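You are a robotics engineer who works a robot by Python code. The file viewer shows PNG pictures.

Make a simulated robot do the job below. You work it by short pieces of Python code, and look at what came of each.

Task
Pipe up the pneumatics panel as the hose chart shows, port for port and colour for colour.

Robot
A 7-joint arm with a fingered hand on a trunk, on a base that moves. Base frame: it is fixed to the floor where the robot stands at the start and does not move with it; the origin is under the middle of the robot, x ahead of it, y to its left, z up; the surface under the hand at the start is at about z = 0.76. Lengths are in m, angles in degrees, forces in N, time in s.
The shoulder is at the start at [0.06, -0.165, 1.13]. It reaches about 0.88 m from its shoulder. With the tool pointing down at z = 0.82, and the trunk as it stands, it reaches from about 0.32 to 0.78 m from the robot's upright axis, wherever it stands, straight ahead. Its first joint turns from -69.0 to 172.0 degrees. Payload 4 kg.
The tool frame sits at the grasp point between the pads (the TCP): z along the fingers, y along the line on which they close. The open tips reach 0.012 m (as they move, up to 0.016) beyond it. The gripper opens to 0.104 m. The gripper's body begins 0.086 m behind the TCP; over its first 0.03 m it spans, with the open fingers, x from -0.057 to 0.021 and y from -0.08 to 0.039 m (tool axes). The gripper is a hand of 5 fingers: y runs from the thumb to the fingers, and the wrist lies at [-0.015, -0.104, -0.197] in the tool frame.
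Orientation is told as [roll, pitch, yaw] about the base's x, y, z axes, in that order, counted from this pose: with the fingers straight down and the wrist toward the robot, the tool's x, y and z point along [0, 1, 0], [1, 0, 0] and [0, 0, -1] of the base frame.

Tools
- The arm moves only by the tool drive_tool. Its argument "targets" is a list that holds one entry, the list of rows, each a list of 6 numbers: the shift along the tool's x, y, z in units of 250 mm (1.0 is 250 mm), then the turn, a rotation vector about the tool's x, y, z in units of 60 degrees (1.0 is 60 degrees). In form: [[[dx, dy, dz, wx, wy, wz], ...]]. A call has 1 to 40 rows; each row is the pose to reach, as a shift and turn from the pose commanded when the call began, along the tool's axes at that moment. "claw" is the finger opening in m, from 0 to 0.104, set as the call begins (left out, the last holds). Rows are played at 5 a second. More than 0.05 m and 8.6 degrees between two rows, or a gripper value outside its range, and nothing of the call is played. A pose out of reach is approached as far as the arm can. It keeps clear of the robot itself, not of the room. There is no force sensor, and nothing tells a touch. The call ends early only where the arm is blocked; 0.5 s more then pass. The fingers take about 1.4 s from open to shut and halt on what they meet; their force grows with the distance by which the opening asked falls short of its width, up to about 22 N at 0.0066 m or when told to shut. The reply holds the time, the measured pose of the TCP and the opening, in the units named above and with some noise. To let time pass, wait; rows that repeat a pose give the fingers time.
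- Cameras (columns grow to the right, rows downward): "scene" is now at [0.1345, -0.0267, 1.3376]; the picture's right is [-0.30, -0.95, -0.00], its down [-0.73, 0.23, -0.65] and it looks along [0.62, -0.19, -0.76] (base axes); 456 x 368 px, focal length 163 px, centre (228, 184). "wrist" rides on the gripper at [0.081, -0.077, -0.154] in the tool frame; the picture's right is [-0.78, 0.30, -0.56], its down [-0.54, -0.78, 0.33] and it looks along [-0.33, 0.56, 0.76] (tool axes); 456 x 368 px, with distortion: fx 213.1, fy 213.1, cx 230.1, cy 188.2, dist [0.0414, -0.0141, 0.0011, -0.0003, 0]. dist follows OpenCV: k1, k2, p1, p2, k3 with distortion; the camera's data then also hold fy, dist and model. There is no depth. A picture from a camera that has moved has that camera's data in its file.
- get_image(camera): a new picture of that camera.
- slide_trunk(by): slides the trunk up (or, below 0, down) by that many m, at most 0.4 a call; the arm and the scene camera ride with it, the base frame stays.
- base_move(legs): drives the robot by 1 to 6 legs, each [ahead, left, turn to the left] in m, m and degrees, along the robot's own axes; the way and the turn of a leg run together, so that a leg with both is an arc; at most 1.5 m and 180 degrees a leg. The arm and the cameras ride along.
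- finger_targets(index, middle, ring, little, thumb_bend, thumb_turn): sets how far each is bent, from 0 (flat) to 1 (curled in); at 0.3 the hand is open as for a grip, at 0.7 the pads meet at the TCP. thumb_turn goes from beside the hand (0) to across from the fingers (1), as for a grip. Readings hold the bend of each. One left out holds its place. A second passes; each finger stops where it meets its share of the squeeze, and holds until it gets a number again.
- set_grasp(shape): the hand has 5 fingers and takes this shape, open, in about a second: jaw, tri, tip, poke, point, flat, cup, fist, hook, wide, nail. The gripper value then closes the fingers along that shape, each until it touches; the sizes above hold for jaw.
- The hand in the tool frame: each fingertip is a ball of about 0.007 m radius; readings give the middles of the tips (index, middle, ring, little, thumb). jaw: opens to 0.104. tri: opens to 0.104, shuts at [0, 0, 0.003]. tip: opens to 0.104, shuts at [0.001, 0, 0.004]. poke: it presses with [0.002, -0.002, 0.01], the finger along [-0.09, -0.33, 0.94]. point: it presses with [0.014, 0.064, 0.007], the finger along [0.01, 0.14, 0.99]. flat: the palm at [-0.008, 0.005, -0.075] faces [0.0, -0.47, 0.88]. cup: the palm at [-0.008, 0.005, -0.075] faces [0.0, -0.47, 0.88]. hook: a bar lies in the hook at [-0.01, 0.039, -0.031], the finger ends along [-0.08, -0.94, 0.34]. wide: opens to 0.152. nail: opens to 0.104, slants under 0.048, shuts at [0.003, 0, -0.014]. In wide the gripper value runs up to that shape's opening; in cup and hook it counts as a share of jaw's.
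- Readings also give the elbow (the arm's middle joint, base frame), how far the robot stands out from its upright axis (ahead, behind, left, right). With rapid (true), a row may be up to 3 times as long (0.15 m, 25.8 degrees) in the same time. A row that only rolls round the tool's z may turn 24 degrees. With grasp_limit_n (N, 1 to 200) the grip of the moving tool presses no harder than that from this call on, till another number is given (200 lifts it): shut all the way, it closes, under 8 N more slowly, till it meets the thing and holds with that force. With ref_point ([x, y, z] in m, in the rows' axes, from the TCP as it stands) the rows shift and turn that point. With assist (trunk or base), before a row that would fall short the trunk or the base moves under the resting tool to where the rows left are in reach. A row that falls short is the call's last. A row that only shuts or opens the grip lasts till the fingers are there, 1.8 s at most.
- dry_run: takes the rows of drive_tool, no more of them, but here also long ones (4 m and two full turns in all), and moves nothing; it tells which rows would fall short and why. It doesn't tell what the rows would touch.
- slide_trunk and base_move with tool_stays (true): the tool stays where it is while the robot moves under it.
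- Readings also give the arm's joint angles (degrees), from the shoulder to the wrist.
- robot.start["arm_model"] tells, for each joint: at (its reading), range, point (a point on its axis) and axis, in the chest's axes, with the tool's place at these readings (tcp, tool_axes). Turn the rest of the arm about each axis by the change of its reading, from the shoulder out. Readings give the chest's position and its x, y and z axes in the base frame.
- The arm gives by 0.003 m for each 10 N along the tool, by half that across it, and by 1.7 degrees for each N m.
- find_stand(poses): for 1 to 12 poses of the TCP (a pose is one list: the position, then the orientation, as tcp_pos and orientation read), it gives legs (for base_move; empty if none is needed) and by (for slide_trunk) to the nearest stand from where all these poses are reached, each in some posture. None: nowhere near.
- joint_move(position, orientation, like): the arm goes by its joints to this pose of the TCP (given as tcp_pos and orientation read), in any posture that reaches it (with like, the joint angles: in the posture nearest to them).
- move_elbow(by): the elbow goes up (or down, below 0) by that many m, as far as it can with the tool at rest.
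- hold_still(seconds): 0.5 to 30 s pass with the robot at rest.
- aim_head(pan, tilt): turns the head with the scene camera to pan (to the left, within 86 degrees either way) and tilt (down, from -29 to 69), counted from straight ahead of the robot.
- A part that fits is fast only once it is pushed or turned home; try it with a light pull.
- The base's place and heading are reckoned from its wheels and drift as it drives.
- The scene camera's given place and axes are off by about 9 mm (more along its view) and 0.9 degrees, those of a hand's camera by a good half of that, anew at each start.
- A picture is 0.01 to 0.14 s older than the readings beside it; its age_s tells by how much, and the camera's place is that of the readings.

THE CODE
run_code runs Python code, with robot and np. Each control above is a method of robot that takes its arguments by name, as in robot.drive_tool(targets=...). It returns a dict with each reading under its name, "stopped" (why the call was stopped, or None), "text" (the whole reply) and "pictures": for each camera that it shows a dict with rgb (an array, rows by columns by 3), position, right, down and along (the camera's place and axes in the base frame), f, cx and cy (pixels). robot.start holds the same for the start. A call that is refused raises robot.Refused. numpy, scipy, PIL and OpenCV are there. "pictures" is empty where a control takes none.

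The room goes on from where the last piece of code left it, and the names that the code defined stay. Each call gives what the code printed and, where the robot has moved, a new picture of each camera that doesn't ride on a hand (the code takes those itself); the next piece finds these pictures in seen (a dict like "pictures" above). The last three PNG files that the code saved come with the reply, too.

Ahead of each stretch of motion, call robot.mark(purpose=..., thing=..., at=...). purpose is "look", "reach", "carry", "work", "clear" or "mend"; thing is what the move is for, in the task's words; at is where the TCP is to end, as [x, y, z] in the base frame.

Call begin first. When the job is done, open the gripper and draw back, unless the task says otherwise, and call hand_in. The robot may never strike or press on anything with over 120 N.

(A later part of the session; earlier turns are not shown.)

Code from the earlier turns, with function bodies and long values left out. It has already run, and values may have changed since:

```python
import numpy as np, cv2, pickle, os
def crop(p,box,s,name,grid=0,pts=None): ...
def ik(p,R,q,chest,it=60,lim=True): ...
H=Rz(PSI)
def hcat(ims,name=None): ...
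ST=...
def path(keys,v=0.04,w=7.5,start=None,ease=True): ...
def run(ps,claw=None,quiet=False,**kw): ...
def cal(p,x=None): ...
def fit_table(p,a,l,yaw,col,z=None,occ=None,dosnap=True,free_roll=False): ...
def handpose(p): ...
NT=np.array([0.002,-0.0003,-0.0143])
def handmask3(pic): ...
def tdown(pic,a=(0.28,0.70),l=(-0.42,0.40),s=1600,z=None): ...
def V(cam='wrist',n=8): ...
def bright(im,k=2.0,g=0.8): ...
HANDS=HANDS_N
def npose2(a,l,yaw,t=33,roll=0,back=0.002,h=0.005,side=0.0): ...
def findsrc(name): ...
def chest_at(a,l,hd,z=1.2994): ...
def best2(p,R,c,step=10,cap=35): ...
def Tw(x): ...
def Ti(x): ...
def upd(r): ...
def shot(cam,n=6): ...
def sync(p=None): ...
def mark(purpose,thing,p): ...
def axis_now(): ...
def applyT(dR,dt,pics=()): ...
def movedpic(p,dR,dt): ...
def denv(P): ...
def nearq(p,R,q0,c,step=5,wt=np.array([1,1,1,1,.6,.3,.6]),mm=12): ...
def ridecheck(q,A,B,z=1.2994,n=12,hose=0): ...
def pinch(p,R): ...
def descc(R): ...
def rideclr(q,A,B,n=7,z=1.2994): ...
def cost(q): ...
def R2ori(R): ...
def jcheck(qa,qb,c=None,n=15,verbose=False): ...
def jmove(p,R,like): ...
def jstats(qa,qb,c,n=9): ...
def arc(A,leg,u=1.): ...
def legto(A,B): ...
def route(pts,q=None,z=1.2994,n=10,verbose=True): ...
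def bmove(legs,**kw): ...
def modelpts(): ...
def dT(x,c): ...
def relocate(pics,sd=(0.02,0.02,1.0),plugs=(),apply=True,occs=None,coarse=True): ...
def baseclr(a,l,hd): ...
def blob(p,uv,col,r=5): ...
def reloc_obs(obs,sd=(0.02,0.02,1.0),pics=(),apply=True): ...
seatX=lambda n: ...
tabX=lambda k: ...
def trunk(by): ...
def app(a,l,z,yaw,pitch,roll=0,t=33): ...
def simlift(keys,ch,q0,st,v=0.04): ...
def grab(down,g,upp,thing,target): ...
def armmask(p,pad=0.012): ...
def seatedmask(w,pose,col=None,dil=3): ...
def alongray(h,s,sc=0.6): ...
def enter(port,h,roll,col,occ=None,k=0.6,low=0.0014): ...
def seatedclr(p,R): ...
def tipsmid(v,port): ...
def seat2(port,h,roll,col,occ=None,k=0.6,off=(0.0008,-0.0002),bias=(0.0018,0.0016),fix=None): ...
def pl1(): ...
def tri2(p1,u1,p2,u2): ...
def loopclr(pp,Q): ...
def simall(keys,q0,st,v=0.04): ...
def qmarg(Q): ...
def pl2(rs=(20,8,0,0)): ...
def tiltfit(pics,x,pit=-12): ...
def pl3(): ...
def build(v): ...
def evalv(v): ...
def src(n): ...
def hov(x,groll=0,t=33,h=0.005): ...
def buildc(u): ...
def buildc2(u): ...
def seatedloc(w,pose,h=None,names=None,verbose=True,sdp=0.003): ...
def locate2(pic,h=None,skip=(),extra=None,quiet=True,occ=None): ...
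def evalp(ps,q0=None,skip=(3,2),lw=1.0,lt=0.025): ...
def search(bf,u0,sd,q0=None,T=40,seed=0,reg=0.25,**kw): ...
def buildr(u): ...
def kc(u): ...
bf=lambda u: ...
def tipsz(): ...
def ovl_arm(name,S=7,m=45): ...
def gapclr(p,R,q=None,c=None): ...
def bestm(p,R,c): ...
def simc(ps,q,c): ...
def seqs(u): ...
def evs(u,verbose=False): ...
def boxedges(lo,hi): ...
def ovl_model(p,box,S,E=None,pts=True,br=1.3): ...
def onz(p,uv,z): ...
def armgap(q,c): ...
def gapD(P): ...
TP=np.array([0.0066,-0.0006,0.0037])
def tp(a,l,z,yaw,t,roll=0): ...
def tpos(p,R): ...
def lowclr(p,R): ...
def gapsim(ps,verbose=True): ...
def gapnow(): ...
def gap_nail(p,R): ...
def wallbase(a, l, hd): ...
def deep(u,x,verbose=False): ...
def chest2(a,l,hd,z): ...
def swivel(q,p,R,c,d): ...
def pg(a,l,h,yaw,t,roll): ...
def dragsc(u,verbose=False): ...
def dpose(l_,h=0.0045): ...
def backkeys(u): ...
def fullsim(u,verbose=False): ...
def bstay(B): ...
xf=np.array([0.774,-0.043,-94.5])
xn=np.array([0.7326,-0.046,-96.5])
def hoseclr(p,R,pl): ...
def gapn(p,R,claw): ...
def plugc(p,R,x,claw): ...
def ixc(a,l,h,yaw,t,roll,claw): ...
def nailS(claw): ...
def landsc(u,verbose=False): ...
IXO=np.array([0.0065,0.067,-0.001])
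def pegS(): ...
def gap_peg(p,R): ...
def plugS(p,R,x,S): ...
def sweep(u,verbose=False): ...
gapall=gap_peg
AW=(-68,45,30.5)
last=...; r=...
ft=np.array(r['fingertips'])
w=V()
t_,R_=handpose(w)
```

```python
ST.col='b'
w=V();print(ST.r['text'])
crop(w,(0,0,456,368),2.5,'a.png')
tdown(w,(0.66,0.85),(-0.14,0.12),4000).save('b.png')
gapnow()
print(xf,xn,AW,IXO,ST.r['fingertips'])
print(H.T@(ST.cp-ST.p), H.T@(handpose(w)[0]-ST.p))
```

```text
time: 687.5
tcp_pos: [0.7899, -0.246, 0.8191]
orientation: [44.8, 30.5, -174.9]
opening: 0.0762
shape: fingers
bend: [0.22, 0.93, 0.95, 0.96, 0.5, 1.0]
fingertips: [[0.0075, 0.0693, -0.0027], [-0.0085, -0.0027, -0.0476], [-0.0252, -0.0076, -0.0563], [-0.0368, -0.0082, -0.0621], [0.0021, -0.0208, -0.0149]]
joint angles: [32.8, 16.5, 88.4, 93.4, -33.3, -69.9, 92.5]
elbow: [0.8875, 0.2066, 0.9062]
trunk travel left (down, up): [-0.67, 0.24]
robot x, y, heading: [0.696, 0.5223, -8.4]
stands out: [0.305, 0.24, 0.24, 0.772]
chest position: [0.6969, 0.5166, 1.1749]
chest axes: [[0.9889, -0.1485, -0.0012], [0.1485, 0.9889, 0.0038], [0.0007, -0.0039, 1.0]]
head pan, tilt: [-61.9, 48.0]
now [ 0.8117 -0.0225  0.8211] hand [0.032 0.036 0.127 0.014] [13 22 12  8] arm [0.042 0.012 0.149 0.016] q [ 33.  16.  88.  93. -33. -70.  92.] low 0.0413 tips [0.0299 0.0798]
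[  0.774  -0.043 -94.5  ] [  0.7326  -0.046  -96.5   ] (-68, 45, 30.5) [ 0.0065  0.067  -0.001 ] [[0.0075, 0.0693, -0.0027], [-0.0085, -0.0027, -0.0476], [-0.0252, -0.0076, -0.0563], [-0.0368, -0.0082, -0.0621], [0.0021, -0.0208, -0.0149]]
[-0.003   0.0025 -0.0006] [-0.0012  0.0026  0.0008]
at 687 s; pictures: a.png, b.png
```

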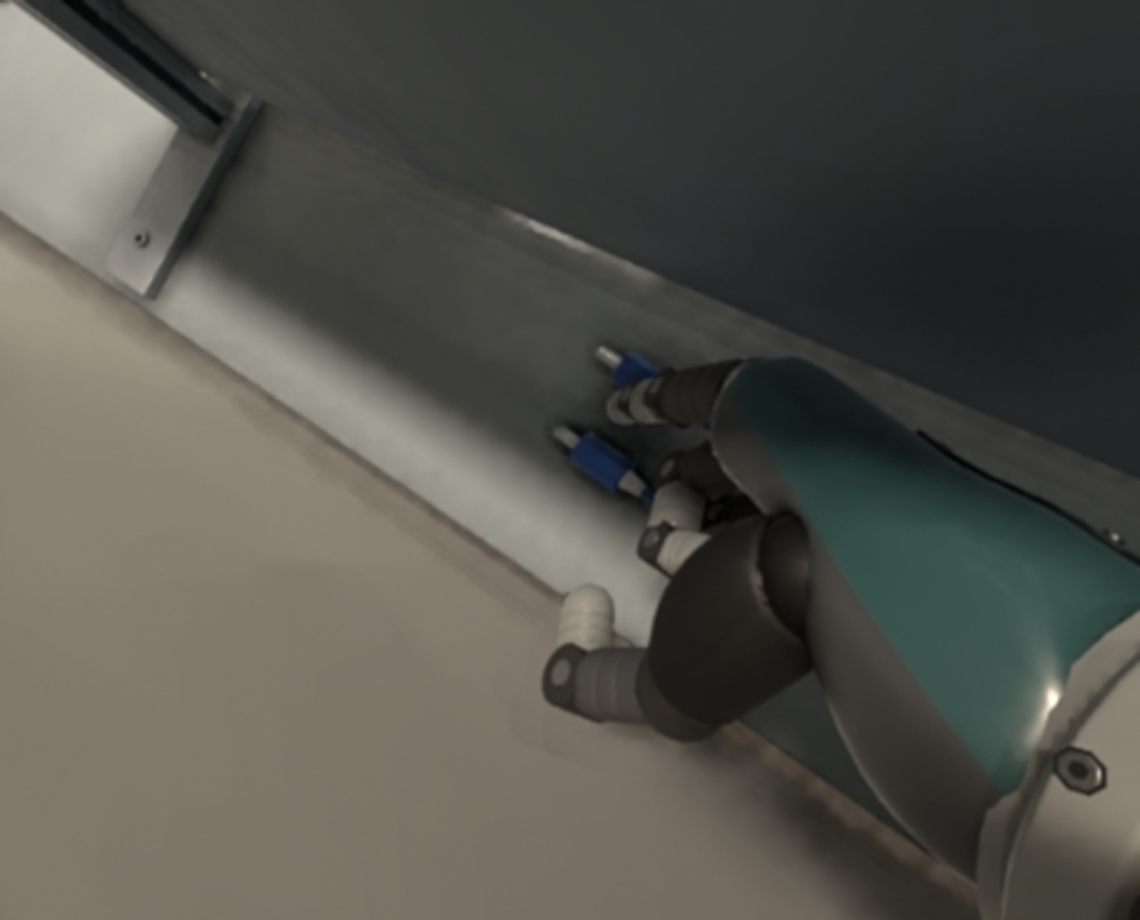

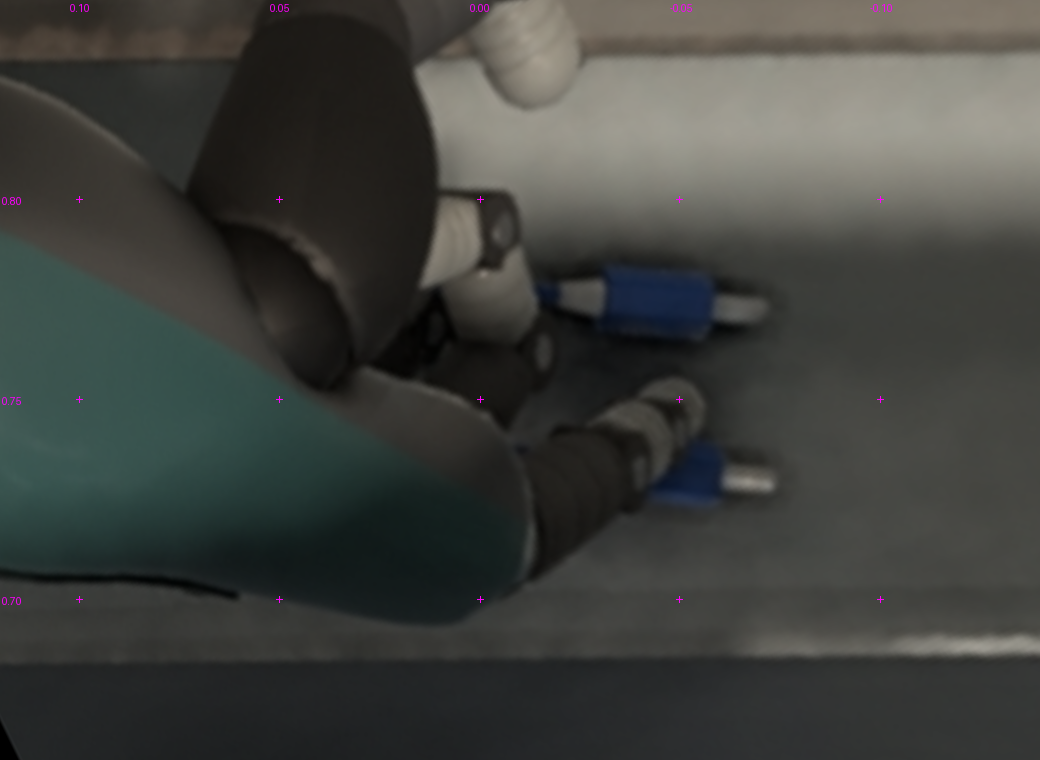

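```python
IXO=np.array([0.0075,0.0693,-0.0027])
sync(w)
xn=np.array([0.7315,-0.046,-96.5])
print('tip now',(H.T@(ST.cp+ST.cR@IXO)).round(4))
k1=pg(0.7535,-0.042,0.016,*AW);k2=pg(0.752,-0.042,0.0095,*AW)
k3=pg(0.737,-0.042,0.009,-73,42,27);k4=pg(0.721,-0.042,0.009,-78,39,23)
ps=path([k1,k2],v=0.012,w=4)
Q,wo=gapsim(ps)
for p_ in ps:print(plugS(*p_,xf,pegS()),plugS(*p_,xn,pegS()))
ps2=path([k3,k4],v=0.008,w=3,start=k2)
Q,wo=gapsim(ps+ps2)
for p_ in ps2:print(plugS(*p_,xf,pegS()))
```

```text
tip now [ 0.7507 -0.0396  0.7907]
[ 0.812 -0.021  0.818] [ 33.  16.  88.  93. -34. -69.  93.] [0.032 0.035 0.124 0.013] [0.045 0.014 0.146 0.016] 0.038
[ 0.813 -0.022  0.81 ] [ 32.  16.  89.  91. -33. -68.  94.] [0.033 0.037 0.12  0.012] [0.045 0.015 0.141 0.018] 0.03
[ 0.813 -0.022  0.804] [ 32.  16.  89.  91. -33. -67.  94.] [0.033 0.036 0.116 0.012] [0.044 0.014 0.136 0.02 ] 0.024
[ 0.812 -0.022  0.801] [ 32.  16.  89.  90. -33. -66.  94.] [0.032 0.036 0.115 0.013] [0.043 0.013 0.133 0.021] 0.021
marg 39 dq 1 worst 0.0121 every row is in reach
(20, np.float64(16.5)) (20, np.float64(15.1))
(20, np.float64(10.5)) (20, np.float64(11.2))
(20, np.float64(8.1)) (6, np.float64(7.8))
(20, np.float64(8.3)) (6, np.float64(4.7))
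[ 0.812 -0.021  0.818] [ 33.  16.  88.  93. -34. -69.  93.] [0.032 0.035 0.124 0.013] [0.045 0.014 0.146 0.016] 0.038
[ 0.813 -0.022  0.81 ] [ 32.  16.  89.  91. -33. -68.  94.] [0.033 0.037 0.12  0.012] [0.045 0.015 0.141 0.018] 0.03
[ 0.813 -0.022  0.804] [ 32.  16.  89.  91. -33. -67.  94.] [0.033 0.036 0.116 0.012] [0.044 0.014 0.136 0.02 ] 0.024
[ 0.812 -0.022  0.801] [ 32.  16.  89.  90. -33. -66.  94.] [0.032 0.036 0.115 0.013] [0.043 0.013 0.133 0.021] 0.021
[ 0.809 -0.023  0.8  ] [ 32.  16.  89.  90. -35. -67.  95.] [0.03  0.038 0.115 0.015] [0.045 0.015 0.133 0.02 ] 0.021
[ 0.804 -0.025  0.798] [ 32.  17.  89.  89. -38. -67.  97.] [0.027 0.043 0.116 0.019] [0.049 0.018 0.134 0.019] 0.02
[ 0.799 -0.027  0.796] [ 32.  17.  88.  88. -41. -68.  98.] [0.022 0.048 0.118 0.015] [0.052 0.022 0.134 0.018] 0.02
[ 0.793 -0.029  0.794] [ 33.  18.  88.  87. -44. -68. 100.] [0.017 0.054 0.119 0.011] [0.056 0.025 0.134 0.017] 0.02
[ 0.789 -0.031  0.792] [ 33.  19.  88.  85. -46. -69. 101.] [0.014 0.059 0.12  0.008] [0.058 0.028 0.134 0.014] 0.02
[ 0.787 -0.031  0.791] [ 33.  19.  87.  85. -47. -69. 102.] [0.012 0.061 0.121 0.006] [0.059 0.029 0.134 0.013] 0.02
marg 39 dq 3 worst 0.0064 every row is in reach
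(20, np.float64(11.6))
(20, np.float64(18.2))
(3, np.float64(21.5))
(3, np.float64(24.6))
(3, np.float64(27.2))
(2, np.float64(28.5))
at 687 s; pictures: scene
```

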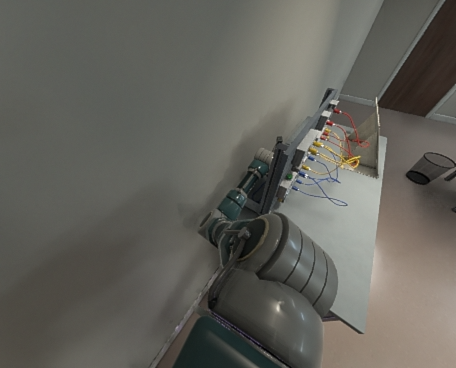

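```python
res=[]
for yaw in range(-82,-64,2):
  for t in (36,39,42,45,48,52):
    for ro in (19,21,23,25,27,29,31):
        p_=pg(0.7215,-0.042,0.009,yaw,t,ro)
        q,e=ik(*p_,ST.q.copy(),ST.ch)
        hg=gapall(*p_).min(1);ag=armgap(q,ST.ch)
        res.append((min(hg.min(),ag.min()),yaw,t,ro,hg.round(3),ag.round(3),round(lowclr(*p_),3),plugS(*p_,xf,pegS())))
res.sort(key=lambda r:-r[0])
for r in res[:12]:print(r)
```

```text
(np.float64(0.011415184674430742), -76, 39, 23, array([0.011, 0.056, 0.12 , 0.011]), array([0.055, 0.024, 0.133, 0.018]), np.float64(0.02), (2, np.float64(29.0)))
(np.float64(0.011343159921010879), -76, 36, 23, array([0.011, 0.061, 0.125, 0.012]), array([0.054, 0.024, 0.138, 0.019]), np.float64(0.022), (2, np.float64(31.5)))
(np.float64(0.011238357657123008), -70, 36, 19, array([0.011, 0.05 , 0.119, 0.016]), array([0.048, 0.018, 0.13 , 0.023]), np.float64(0.02), (2, np.float64(29.2)))
(np.float64(0.011222703763499884), -72, 52, 21, array([0.011, 0.033, 0.097, 0.013]), array([0.052, 0.023, 0.105, 0.02 ]), np.float64(0.007), (2, np.float64(17.0)))
(np.float64(0.011182537609423235), -78, 39, 25, array([0.011, 0.058, 0.122, 0.013]), array([0.055, 0.025, 0.137, 0.015]), np.float64(0.021), (3, np.float64(29.5)))
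(np.float64(0.011126191858667598), -78, 48, 27, array([0.011, 0.044, 0.11 , 0.013]), array([0.055, 0.025, 0.123, 0.014]), np.float64(0.016), (5, np.float64(23.4)))
(np.float64(0.011123771540209867), -74, 36, 21, array([0.012, 0.058, 0.123, 0.011]), array([0.054, 0.023, 0.134, 0.018]), np.float64(0.021), (2, np.float64(29.8)))
(np.float64(0.01108882513010557), -76, 48, 25, array([0.011, 0.041, 0.108, 0.013]), array([0.054, 0.023, 0.119, 0.018]), np.float64(0.014), (2, np.float64(23.7)))
(np.float64(0.011080129346856546), -70, 39, 19, array([0.011, 0.045, 0.114, 0.016]), array([0.048, 0.017, 0.126, 0.023]), np.float64(0.018), (2, np.float64(26.7)))
(np.float64(0.01105414200596315), -74, 52, 23, array([0.011, 0.036, 0.1  , 0.011]), array([0.054, 0.024, 0.108, 0.018]), np.float64(0.009), (4, np.float64(18.4)))
(np.float64(0.011045369731934382), -74, 48, 23, array([0.011, 0.039, 0.105, 0.013]), array([0.052, 0.022, 0.116, 0.02 ]), np.float64(0.013), (2, np.float64(22.0)))
(np.float64(0.011010680064432407), -70, 52, 19, array([0.011, 0.029, 0.094, 0.014]), array([0.049, 0.021, 0.101, 0.022]), np.float64(0.005), (2, np.float64(15.7)))
at 687 s; pictures: none, as the robot has not moved
```

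```python
k2=pg(0.7535,-0.042,0.0095,*AW)
ps=path([k1,k2],v=0.012,w=4)
mark('reach','blue hose, near plug',k2[0])
run(ps);gapnow()
w=V();sync(w);print('tip',(H.T@(ST.cp+ST.cR@IXO)).round(4))
crop(w,(150,90,330,240),6,'a.png')
```

```text
t 688.5 tcpH [ 0.8126 -0.0175  0.7977] err mm [ 1.6 -2.3 -1. ] deg [0.32 0.13 0.56] open 0.0762 q [ 32.  16.  90.  90. -32. -67.  93.] elbowH [0.788 0.452 0.902] chest [0.6969, 0.5166, 1.175] stopped None
   tips [0.0075, 0.0693, -0.0027] [0.0021, -0.0208, -0.0149] arm clr [0.09  0.005 0.5   0.009]
now [ 0.8149 -0.0244  0.7997] hand [0.034 0.04  0.117 0.011] [13 22 12  8] arm [0.042 0.011 0.134 0.021] q [ 32.  16.  90.  90. -32. -67.  93.] low 0.02 tips [0.0085 0.0585]
tip [ 0.7529 -0.0431  0.7677]
at 689 s; pictures: scene, a.png
```

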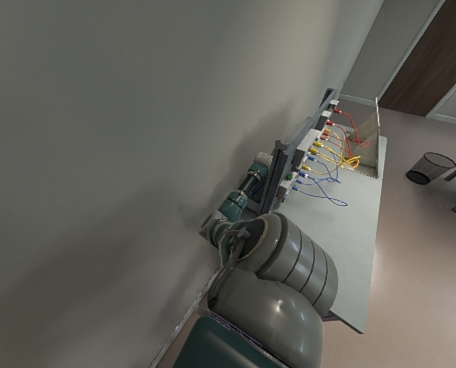

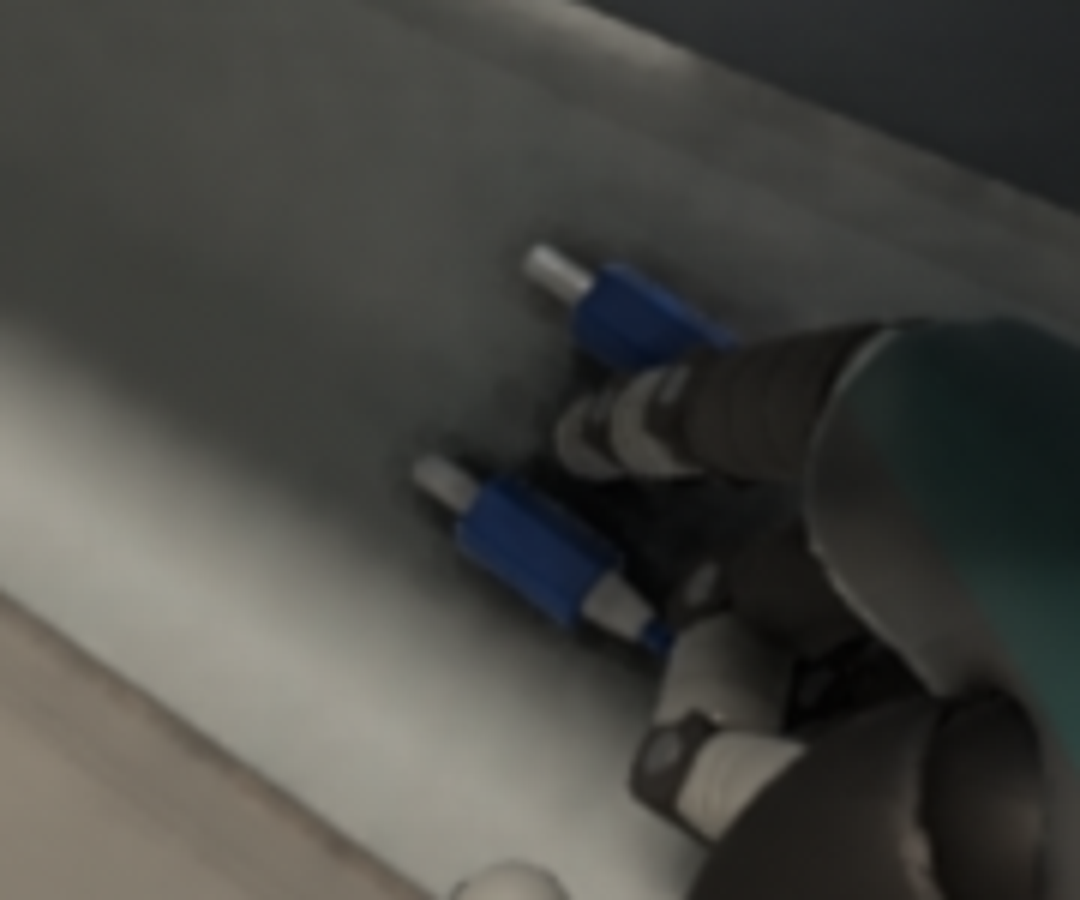

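```python
k3=pg(0.737,-0.0425,0.0085,-72,42,27);k4=pg(0.7215,-0.0425,0.0085,-76,39,23.5)
ps=path([k3,k4],v=0.008,w=3)
Q,wo=gapsim(ps)
if wo>0.008:
    mark('work','blue hose, near plug',k4[0])
    run(ps);gapnow()
    w=V();sync(w);print('tip',(H.T@(ST.cp+ST.cR@IXO)).round(4))
    crop(w,(130,90,330,260),5,'a.png')
    tdown(w,(0.66,0.85),(-0.14,0.12),4000).save('b.png')
```

```text
[ 0.809 -0.024  0.798] [ 32.  16.  89.  90. -34. -67.  94.] [0.03  0.039 0.115 0.015] [0.045 0.014 0.133 0.02 ] 0.019
[ 0.802 -0.025  0.796] [ 32.  17.  89.  89. -38. -67.  96.] [0.025 0.043 0.117 0.02 ] [0.048 0.017 0.133 0.02 ] 0.02
[ 0.795 -0.027  0.794] [ 32.  17.  88.  88. -41. -68.  98.] [0.019 0.048 0.118 0.017] [0.051 0.02  0.134 0.019] 0.02
[ 0.789 -0.029  0.792] [ 32.  18.  88.  87. -43. -69.  99.] [0.014 0.053 0.12  0.014] [0.053 0.022 0.134 0.019] 0.02
[ 0.787 -0.03   0.791] [ 32.  18.  88.  86. -45. -69.  99.] [0.011 0.055 0.121 0.013] [0.054 0.023 0.134 0.019] 0.02
marg 39 dq 3 worst 0.0112 every row is in reach
t 689.9 tcpH [ 0.7884 -0.0242  0.7912] err mm [ 3.6 -1.8  1.1] deg [-0.36 -0.09 -0.21] open 0.0763 q [ 32.  18.  88.  86. -45. -69.  99.] elbowH [0.791 0.439 0.908] chest [0.697, 0.5165, 1.1749] stopped None
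   tips [0.007, 0.0699, -0.0021] [0.0021, -0.0208, -0.0149] arm clr [ 0.091  0.019  0.499 -0.004]
now [ 0.7902 -0.0314  0.7927] hand [0.015 0.058 0.122 0.009] [ 7 22 12 22] arm [0.053 0.022 0.134 0.019] q [ 32.  18.  88.  86. -45. -69.  99.] low 0.0208 tips [0.0087 0.0511]
tip [ 0.7213 -0.0422  0.7677]
at 690 s; pictures: scene, a.png, b.png
```

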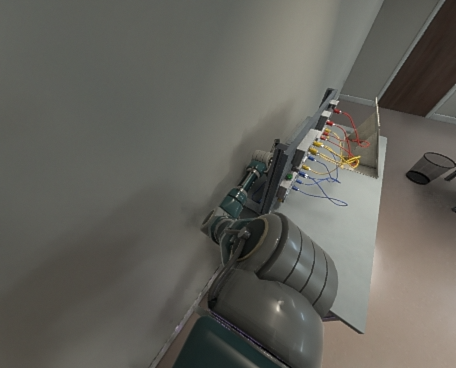

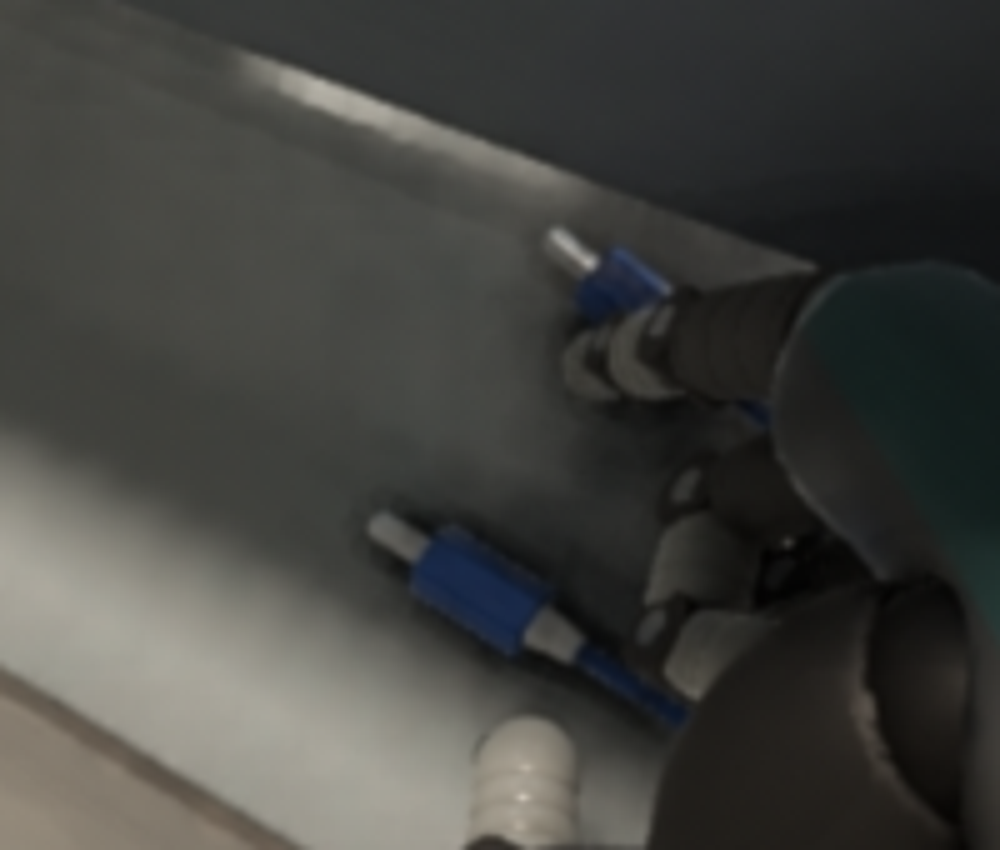

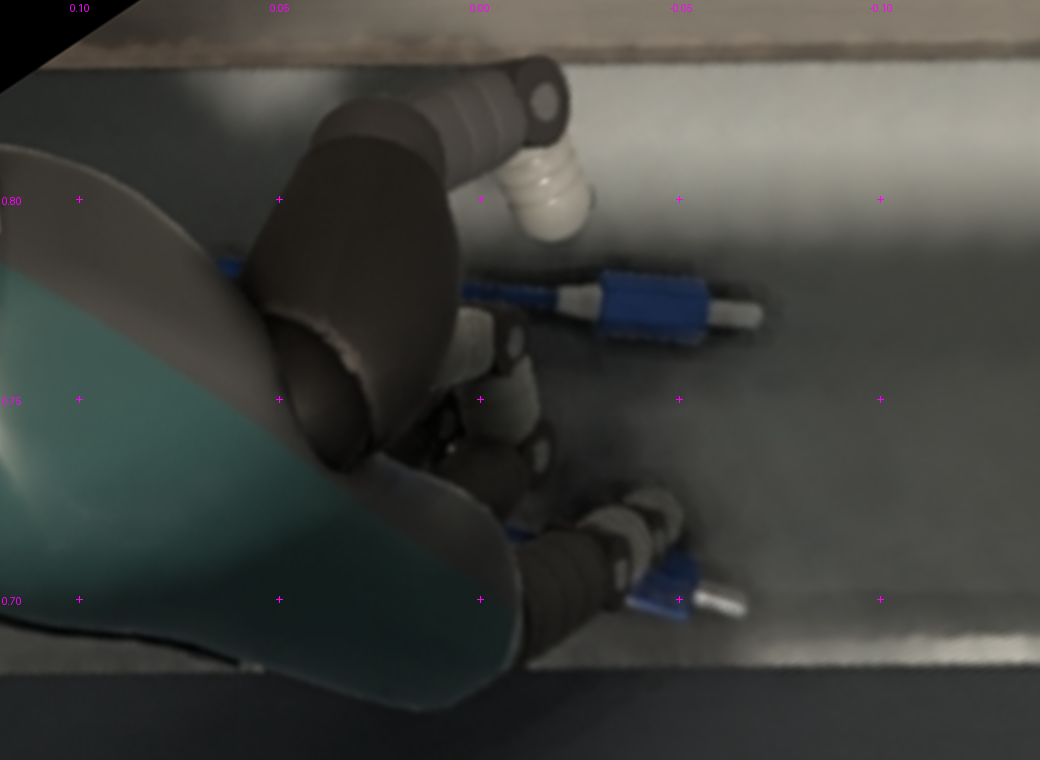

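```python
x_,uv,rms=fit_table(cal(w),0.773,-0.043,-94,'b',occ=handmask3(w),dosnap=False);print(x_,rms)
xf=x_[:3].copy();xn=np.array([0.704,-0.042,-104.])
gapall=gap_nail
for yaw in (-60,-64,-68,-72,-76,-80,-84,-88):
  res=[]
  for t in (24,28,32,36,40):
    for ro in range(0,30,2):
        p_=npose2(xf[0],xf[1],yaw,t,ro,h=0.004)
        q,e=ik(*p_,ST.q.copy(),ST.ch)
        hg=gapn(*p_,0.028).min(1);ag=armgap(q,ST.ch)
        res.append((round(min(hg.min(),ag.min()),4),yaw,t,ro,hg.round(3),ag.round(3),round(lowclr(*p_),3),plugc(*p_,xn,0.028)))
  for rmax in (8,12,16):
    r=max([r for r in res if r[3]<=rmax and r[6]>0.0005],key=lambda r:r[0]);print(r)
```

```text
[  0.7734  -0.0419 -95.7735   0.0419] 1.3153101171218264
(np.float64(-0.0002), -60, 24, 8, array([ 0.008,  0.092,  0.147, -0.   ]), array([0.039, 0.009, 0.115, 0.017]), np.float64(0.002), (5, np.float64(4.4)))
(np.float64(0.0052), -60, 24, 10, array([0.007, 0.092, 0.15 , 0.005]), array([0.036, 0.007, 0.117, 0.021]), np.float64(0.001), (5, np.float64(4.1)))
(np.float64(0.0052), -60, 24, 10, array([0.007, 0.092, 0.15 , 0.005]), array([0.036, 0.007, 0.117, 0.021]), np.float64(0.001), (5, np.float64(4.1)))
(np.float64(-0.0029), -64, 24, 8, array([ 0.012,  0.098,  0.147, -0.003]), array([0.045, 0.016, 0.116, 0.009]), np.float64(0.002), (5, np.float64(5.8)))
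(np.float64(0.0082), -64, 24, 12, array([0.009, 0.097, 0.152, 0.008]), array([0.039, 0.01 , 0.12 , 0.018]), np.float64(0.001), (5, np.float64(5.1)))
(np.float64(0.0082), -64, 24, 12, array([0.009, 0.097, 0.152, 0.008]), array([0.039, 0.01 , 0.12 , 0.018]), np.float64(0.001), (5, np.float64(5.1)))
(np.float64(-0.011), -68, 24, 8, array([ 0.015,  0.105,  0.148, -0.011]), array([0.05 , 0.023, 0.117, 0.001]), np.float64(0.002), (5, np.float64(7.5)))
(np.float64(0.0004), -68, 24, 12, array([0.013, 0.102, 0.15 , 0.   ]), array([0.045, 0.017, 0.121, 0.011]), np.float64(0.001), (5, np.float64(6.8)))
(np.float64(0.0004), -68, 24, 12, array([0.013, 0.102, 0.15 , 0.   ]), array([0.045, 0.017, 0.121, 0.011]), np.float64(0.001), (5, np.float64(6.8)))
(np.float64(-0.0189), -72, 24, 8, array([ 0.019,  0.112,  0.146, -0.019]), array([ 0.055,  0.03 ,  0.12 , -0.007]), np.float64(0.002), (5, np.float64(9.5)))
(np.float64(-0.0072), -72, 24, 12, array([ 0.016,  0.108,  0.148, -0.007]), array([0.05 , 0.024, 0.123, 0.004]), np.float64(0.001), (5, np.float64(8.8)))
(np.float64(-0.0072), -72, 24, 12, array([ 0.016,  0.108,  0.148, -0.007]), array([0.05 , 0.024, 0.123, 0.004]), np.float64(0.001), (5, np.float64(8.8)))
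(np.float64(-0.0266), -76, 24, 8, array([ 0.023,  0.12 ,  0.145, -0.027]), array([ 0.06 ,  0.035,  0.122, -0.014]), np.float64(0.002), (5, np.float64(11.8)))
(np.float64(-0.0147), -76, 24, 12, array([ 0.02 ,  0.115,  0.147, -0.015]), array([ 0.055,  0.03 ,  0.126, -0.004]), np.float64(0.001), (5, np.float64(11.1)))
(np.float64(-0.0147), -76, 24, 12, array([ 0.02 ,  0.115,  0.147, -0.015]), array([ 0.055,  0.03 ,  0.126, -0.004]), np.float64(0.001), (5, np.float64(11.1)))
(np.float64(-0.034), -80, 24, 8, array([ 0.023,  0.128,  0.144, -0.034]), array([ 0.064,  0.038,  0.126, -0.021]), np.float64(0.002), (7, np.float64(13.4)))
(np.float64(-0.0219), -80, 24, 12, array([ 0.021,  0.122,  0.145, -0.022]), array([ 0.06 ,  0.034,  0.129, -0.011]), np.float64(0.001), (7, np.float64(11.0)))
(np.float64(-0.0219), -80, 24, 12, array([ 0.021,  0.122,  0.145, -0.022]), array([ 0.06 ,  0.034,  0.129, -0.011]), np.float64(0.001), (7, np.float64(11.0)))
(np.float64(-0.041), -84, 24, 8, array([ 0.024,  0.136,  0.144, -0.041]), array([ 0.068,  0.041,  0.129, -0.028]), np.float64(0.002), (7, np.float64(13.0)))
(np.float64(-0.0288), -84, 24, 12, array([ 0.022,  0.129,  0.144, -0.029]), array([ 0.064,  0.037,  0.132, -0.017]), np.float64(0.001), (7, np.float64(10.5)))
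(np.float64(-0.0288), -84, 24, 12, array([ 0.022,  0.129,  0.144, -0.029]), array([ 0.064,  0.037,  0.132, -0.017]), np.float64(0.001), (7, np.float64(10.5)))
(np.float64(-0.0478), -88, 24, 8, array([ 0.024,  0.145,  0.143, -0.048]), array([ 0.07 ,  0.043,  0.133, -0.034]), np.float64(0.002), (7, np.float64(12.8)))
(np.float64(-0.0355), -88, 24, 12, array([ 0.023,  0.137,  0.144, -0.036]), array([ 0.068,  0.04 ,  0.135, -0.024]), np.float64(0.001), (7, np.float64(10.2)))
(np.float64(-0.0355), -88, 24, 12, array([ 0.023,  0.137,  0.144, -0.036]), array([ 0.068,  0.04 ,  0.135, -0.024]), np.float64(0.001), (7, np.float64(10.2)))
at 690 s; pictures: none, as the robot has not moved
```

```python
for n in ['grab','pickplan','pickrun','hov']:
    try:
        print('#####',n); src(n)
    except Exception as e: print(n,'ERR',e)
print(NT,TP);print(np.round(HANDS,4))
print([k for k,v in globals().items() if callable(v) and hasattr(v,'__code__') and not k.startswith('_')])
```

```text
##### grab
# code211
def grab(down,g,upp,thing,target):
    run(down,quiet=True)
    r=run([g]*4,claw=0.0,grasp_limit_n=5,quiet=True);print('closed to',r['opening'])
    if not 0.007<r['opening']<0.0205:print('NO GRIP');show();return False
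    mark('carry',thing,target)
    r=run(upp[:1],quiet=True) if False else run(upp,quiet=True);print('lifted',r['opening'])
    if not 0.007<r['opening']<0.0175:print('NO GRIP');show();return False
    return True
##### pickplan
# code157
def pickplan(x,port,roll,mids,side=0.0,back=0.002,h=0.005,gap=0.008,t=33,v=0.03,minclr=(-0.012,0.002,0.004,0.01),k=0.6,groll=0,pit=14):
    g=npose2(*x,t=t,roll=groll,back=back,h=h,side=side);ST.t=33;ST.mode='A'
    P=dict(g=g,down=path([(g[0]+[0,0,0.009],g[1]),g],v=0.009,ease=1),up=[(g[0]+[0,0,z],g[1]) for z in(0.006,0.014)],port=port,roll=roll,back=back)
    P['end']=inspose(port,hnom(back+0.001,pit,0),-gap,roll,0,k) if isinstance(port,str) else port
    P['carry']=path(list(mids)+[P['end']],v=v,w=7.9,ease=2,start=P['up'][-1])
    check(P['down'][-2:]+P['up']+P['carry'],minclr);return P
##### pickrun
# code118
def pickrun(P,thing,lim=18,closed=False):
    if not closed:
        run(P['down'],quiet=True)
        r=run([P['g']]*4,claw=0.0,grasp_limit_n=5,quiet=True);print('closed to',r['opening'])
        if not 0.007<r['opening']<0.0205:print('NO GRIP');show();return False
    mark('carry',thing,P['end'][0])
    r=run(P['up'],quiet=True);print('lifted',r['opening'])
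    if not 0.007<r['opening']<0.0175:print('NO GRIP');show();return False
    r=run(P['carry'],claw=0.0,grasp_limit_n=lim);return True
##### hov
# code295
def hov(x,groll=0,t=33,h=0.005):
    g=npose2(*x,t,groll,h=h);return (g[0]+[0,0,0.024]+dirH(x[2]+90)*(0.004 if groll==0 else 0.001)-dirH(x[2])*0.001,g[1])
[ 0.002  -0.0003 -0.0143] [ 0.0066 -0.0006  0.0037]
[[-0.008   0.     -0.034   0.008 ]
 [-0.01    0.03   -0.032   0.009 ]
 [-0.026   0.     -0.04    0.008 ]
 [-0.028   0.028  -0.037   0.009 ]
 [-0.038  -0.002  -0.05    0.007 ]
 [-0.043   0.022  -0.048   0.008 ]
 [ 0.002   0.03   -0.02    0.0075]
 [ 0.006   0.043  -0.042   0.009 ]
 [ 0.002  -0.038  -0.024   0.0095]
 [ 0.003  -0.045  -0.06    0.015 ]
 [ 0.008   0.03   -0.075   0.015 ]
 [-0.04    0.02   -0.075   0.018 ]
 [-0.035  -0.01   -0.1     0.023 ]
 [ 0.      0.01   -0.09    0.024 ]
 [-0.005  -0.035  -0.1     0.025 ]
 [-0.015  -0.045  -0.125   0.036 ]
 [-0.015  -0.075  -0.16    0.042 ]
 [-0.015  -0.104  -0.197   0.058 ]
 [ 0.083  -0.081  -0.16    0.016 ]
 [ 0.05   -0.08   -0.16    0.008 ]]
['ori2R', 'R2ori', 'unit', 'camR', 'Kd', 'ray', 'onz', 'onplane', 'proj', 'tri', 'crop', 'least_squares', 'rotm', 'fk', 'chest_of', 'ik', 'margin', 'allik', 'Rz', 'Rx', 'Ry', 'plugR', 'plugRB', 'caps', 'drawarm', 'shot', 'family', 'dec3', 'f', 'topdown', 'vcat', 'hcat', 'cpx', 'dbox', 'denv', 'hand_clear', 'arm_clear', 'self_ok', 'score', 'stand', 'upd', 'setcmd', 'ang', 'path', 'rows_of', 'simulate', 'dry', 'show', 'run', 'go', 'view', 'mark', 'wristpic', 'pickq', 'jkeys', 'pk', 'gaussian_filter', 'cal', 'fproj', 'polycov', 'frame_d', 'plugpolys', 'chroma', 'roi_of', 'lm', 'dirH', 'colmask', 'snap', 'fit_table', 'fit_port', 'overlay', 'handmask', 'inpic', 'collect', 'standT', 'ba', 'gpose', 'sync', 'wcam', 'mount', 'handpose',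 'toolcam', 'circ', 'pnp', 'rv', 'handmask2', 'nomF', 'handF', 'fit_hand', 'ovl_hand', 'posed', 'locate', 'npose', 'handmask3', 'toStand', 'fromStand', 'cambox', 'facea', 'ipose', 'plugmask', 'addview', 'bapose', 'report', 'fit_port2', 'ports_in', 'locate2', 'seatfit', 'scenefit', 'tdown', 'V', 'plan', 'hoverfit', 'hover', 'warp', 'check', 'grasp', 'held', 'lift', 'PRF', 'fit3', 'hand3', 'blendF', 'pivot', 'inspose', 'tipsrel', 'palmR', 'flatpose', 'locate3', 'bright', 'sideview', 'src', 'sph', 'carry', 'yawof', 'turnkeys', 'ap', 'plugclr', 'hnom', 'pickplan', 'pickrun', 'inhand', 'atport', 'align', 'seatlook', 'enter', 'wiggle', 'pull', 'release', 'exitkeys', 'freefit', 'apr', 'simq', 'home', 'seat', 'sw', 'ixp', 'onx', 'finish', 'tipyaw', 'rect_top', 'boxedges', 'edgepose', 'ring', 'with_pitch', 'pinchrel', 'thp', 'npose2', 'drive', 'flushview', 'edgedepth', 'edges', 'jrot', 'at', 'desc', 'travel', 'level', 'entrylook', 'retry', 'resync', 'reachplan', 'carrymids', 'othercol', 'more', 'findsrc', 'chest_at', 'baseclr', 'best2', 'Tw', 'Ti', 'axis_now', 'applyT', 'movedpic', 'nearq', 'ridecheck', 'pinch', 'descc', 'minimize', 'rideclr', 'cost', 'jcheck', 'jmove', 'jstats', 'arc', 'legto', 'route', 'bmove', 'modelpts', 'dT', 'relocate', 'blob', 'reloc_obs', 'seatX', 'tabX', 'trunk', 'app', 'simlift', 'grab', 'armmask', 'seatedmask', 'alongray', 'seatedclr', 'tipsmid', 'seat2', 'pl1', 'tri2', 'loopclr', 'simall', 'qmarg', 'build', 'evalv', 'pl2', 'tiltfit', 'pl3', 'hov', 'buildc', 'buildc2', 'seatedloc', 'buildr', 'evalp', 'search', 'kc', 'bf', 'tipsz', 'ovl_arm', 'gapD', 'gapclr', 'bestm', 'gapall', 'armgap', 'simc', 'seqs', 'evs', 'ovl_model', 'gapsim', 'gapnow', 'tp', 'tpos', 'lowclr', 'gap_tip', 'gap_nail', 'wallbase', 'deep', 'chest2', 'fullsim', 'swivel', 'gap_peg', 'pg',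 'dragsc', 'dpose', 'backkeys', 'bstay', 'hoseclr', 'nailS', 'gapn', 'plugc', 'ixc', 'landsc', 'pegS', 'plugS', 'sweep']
at 690 s; pictures: none, as the robot has not moved
```

```python
gapall=gap_peg
k5=pg(0.7255,-0.042,0.018,-74,38,22.5);k6=pg(0.727,-0.042,0.028,-71,36,20.5)
ps=path([k5,k6],v=0.006,w=2)
Q,wo=gapsim(ps)
gapall=lambda p,R:gapn(p,R,0.03)
Q,wo2=gapsim(ps)
```

```text
[ 0.788 -0.029  0.793] [ 32.  18.  88.  86. -45. -69.  99.] [0.012 0.054 0.12  0.012] [0.054 0.024 0.134 0.018] 0.021
[ 0.79  -0.028  0.797] [ 32.  18.  87.  87. -44. -70.  97.] [0.014 0.055 0.124 0.012] [0.055 0.024 0.138 0.018] 0.027
[ 0.791 -0.026  0.801] [ 32.  19.  87.  87. -44. -71.  95.] [0.015 0.055 0.127 0.012] [0.055 0.024 0.141 0.018] 0.032
[ 0.791 -0.025  0.805] [ 32.  19.  86.  88. -44. -72.  93.] [0.016 0.055 0.13  0.012] [0.054 0.024 0.144 0.018] 0.036
[ 0.792 -0.023  0.807] [ 32.  19.  86.  88. -44. -73.  92.] [0.016 0.055 0.132 0.012] [0.054 0.024 0.146 0.018] 0.039
[ 0.792 -0.023  0.807] [ 32.  19.  86.  88. -44. -73.  91.] [0.016 0.055 0.132 0.012] [0.054 0.023 0.146 0.019] 0.04
marg 41 dq 2 worst 0.0117 every row is in reach
[ 0.788 -0.029  0.793] [ 32.  18.  88.  86. -45. -69.  99.] [0.017 0.054 0.12  0.012] [0.054 0.024 0.134 0.018] 0.021
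[ 0.79  -0.028  0.797] [ 32.  18.  87.  87. -44. -70.  97.] [0.019 0.055 0.124 0.012] [0.055 0.024 0.138 0.018] 0.027
[ 0.791 -0.026  0.801] [ 32.  19.  87.  87. -44. -71.  95.] [0.02  0.055 0.127 0.012] [0.055 0.024 0.141 0.018] 0.032
[ 0.791 -0.025  0.805] [ 32.  19.  86.  88. -44. -72.  93.] [0.021 0.055 0.13  0.012] [0.054 0.024 0.144 0.018] 0.036
[ 0.792 -0.023  0.807] [ 32.  19.  86.  88. -44. -73.  92.] [0.021 0.055 0.132 0.012] [0.054 0.024 0.146 0.018] 0.039
[ 0.792 -0.023  0.807] [ 32.  19.  86.  88. -44. -73.  91.] [0.021 0.055 0.132 0.012] [0.054 0.023 0.146 0.019] 0.04
marg 41 dq 2 worst 0.0117 every row is in reach
at 690 s; pictures: scene
```

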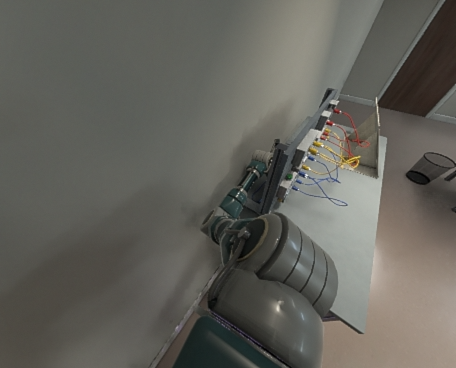

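```python
g=npose2(xf[0],xf[1],-65,29,12,h=0.004)
mark('reach','blue hose, plug',g[0])
run(ps,claw=0.03);print(ST.r['shape'],ST.r['fingertips']);gapnow()
w=V();sync(w)
crop(w,(130,90,330,280),5,'a.png')
tdown(w,(0.66,0.85),(-0.14,0.12),4000).save('b.png')
```

```text
t 691.6 tcpH [ 0.7922 -0.0166  0.8096] err mm [ 3.1 -0.7  3.3] deg [0.32 0.22 0.09] open 0.0291 q [ 32.  19.  86.  89. -44. -74.  91.] elbowH [0.787 0.435 0.909] chest [0.6969, 0.5165, 1.175] stopped None
   tips [0.0029, 0.0186, -0.0149] [0.0013, -0.02, -0.0156] arm clr [ 0.092  0.02   0.497 -0.005]
nail [[0.0029, 0.0186, -0.0149], [-0.0089, -0.0025, -0.0478], [-0.0252, -0.0076, -0.0563], [-0.0367, -0.0077, -0.063], [0.0013, -0.02, -0.0156]]
now [ 0.7949 -0.0236  0.8106] hand [0.024 0.058 0.136 0.009] [10 22 12 22] arm [0.054 0.023 0.149 0.019] q [ 32.  19.  86.  89. -44. -74.  91.] low 0.0436 tips [0.0559 0.069 ]
at 692 s; pictures: scene, a.png, b.png
```

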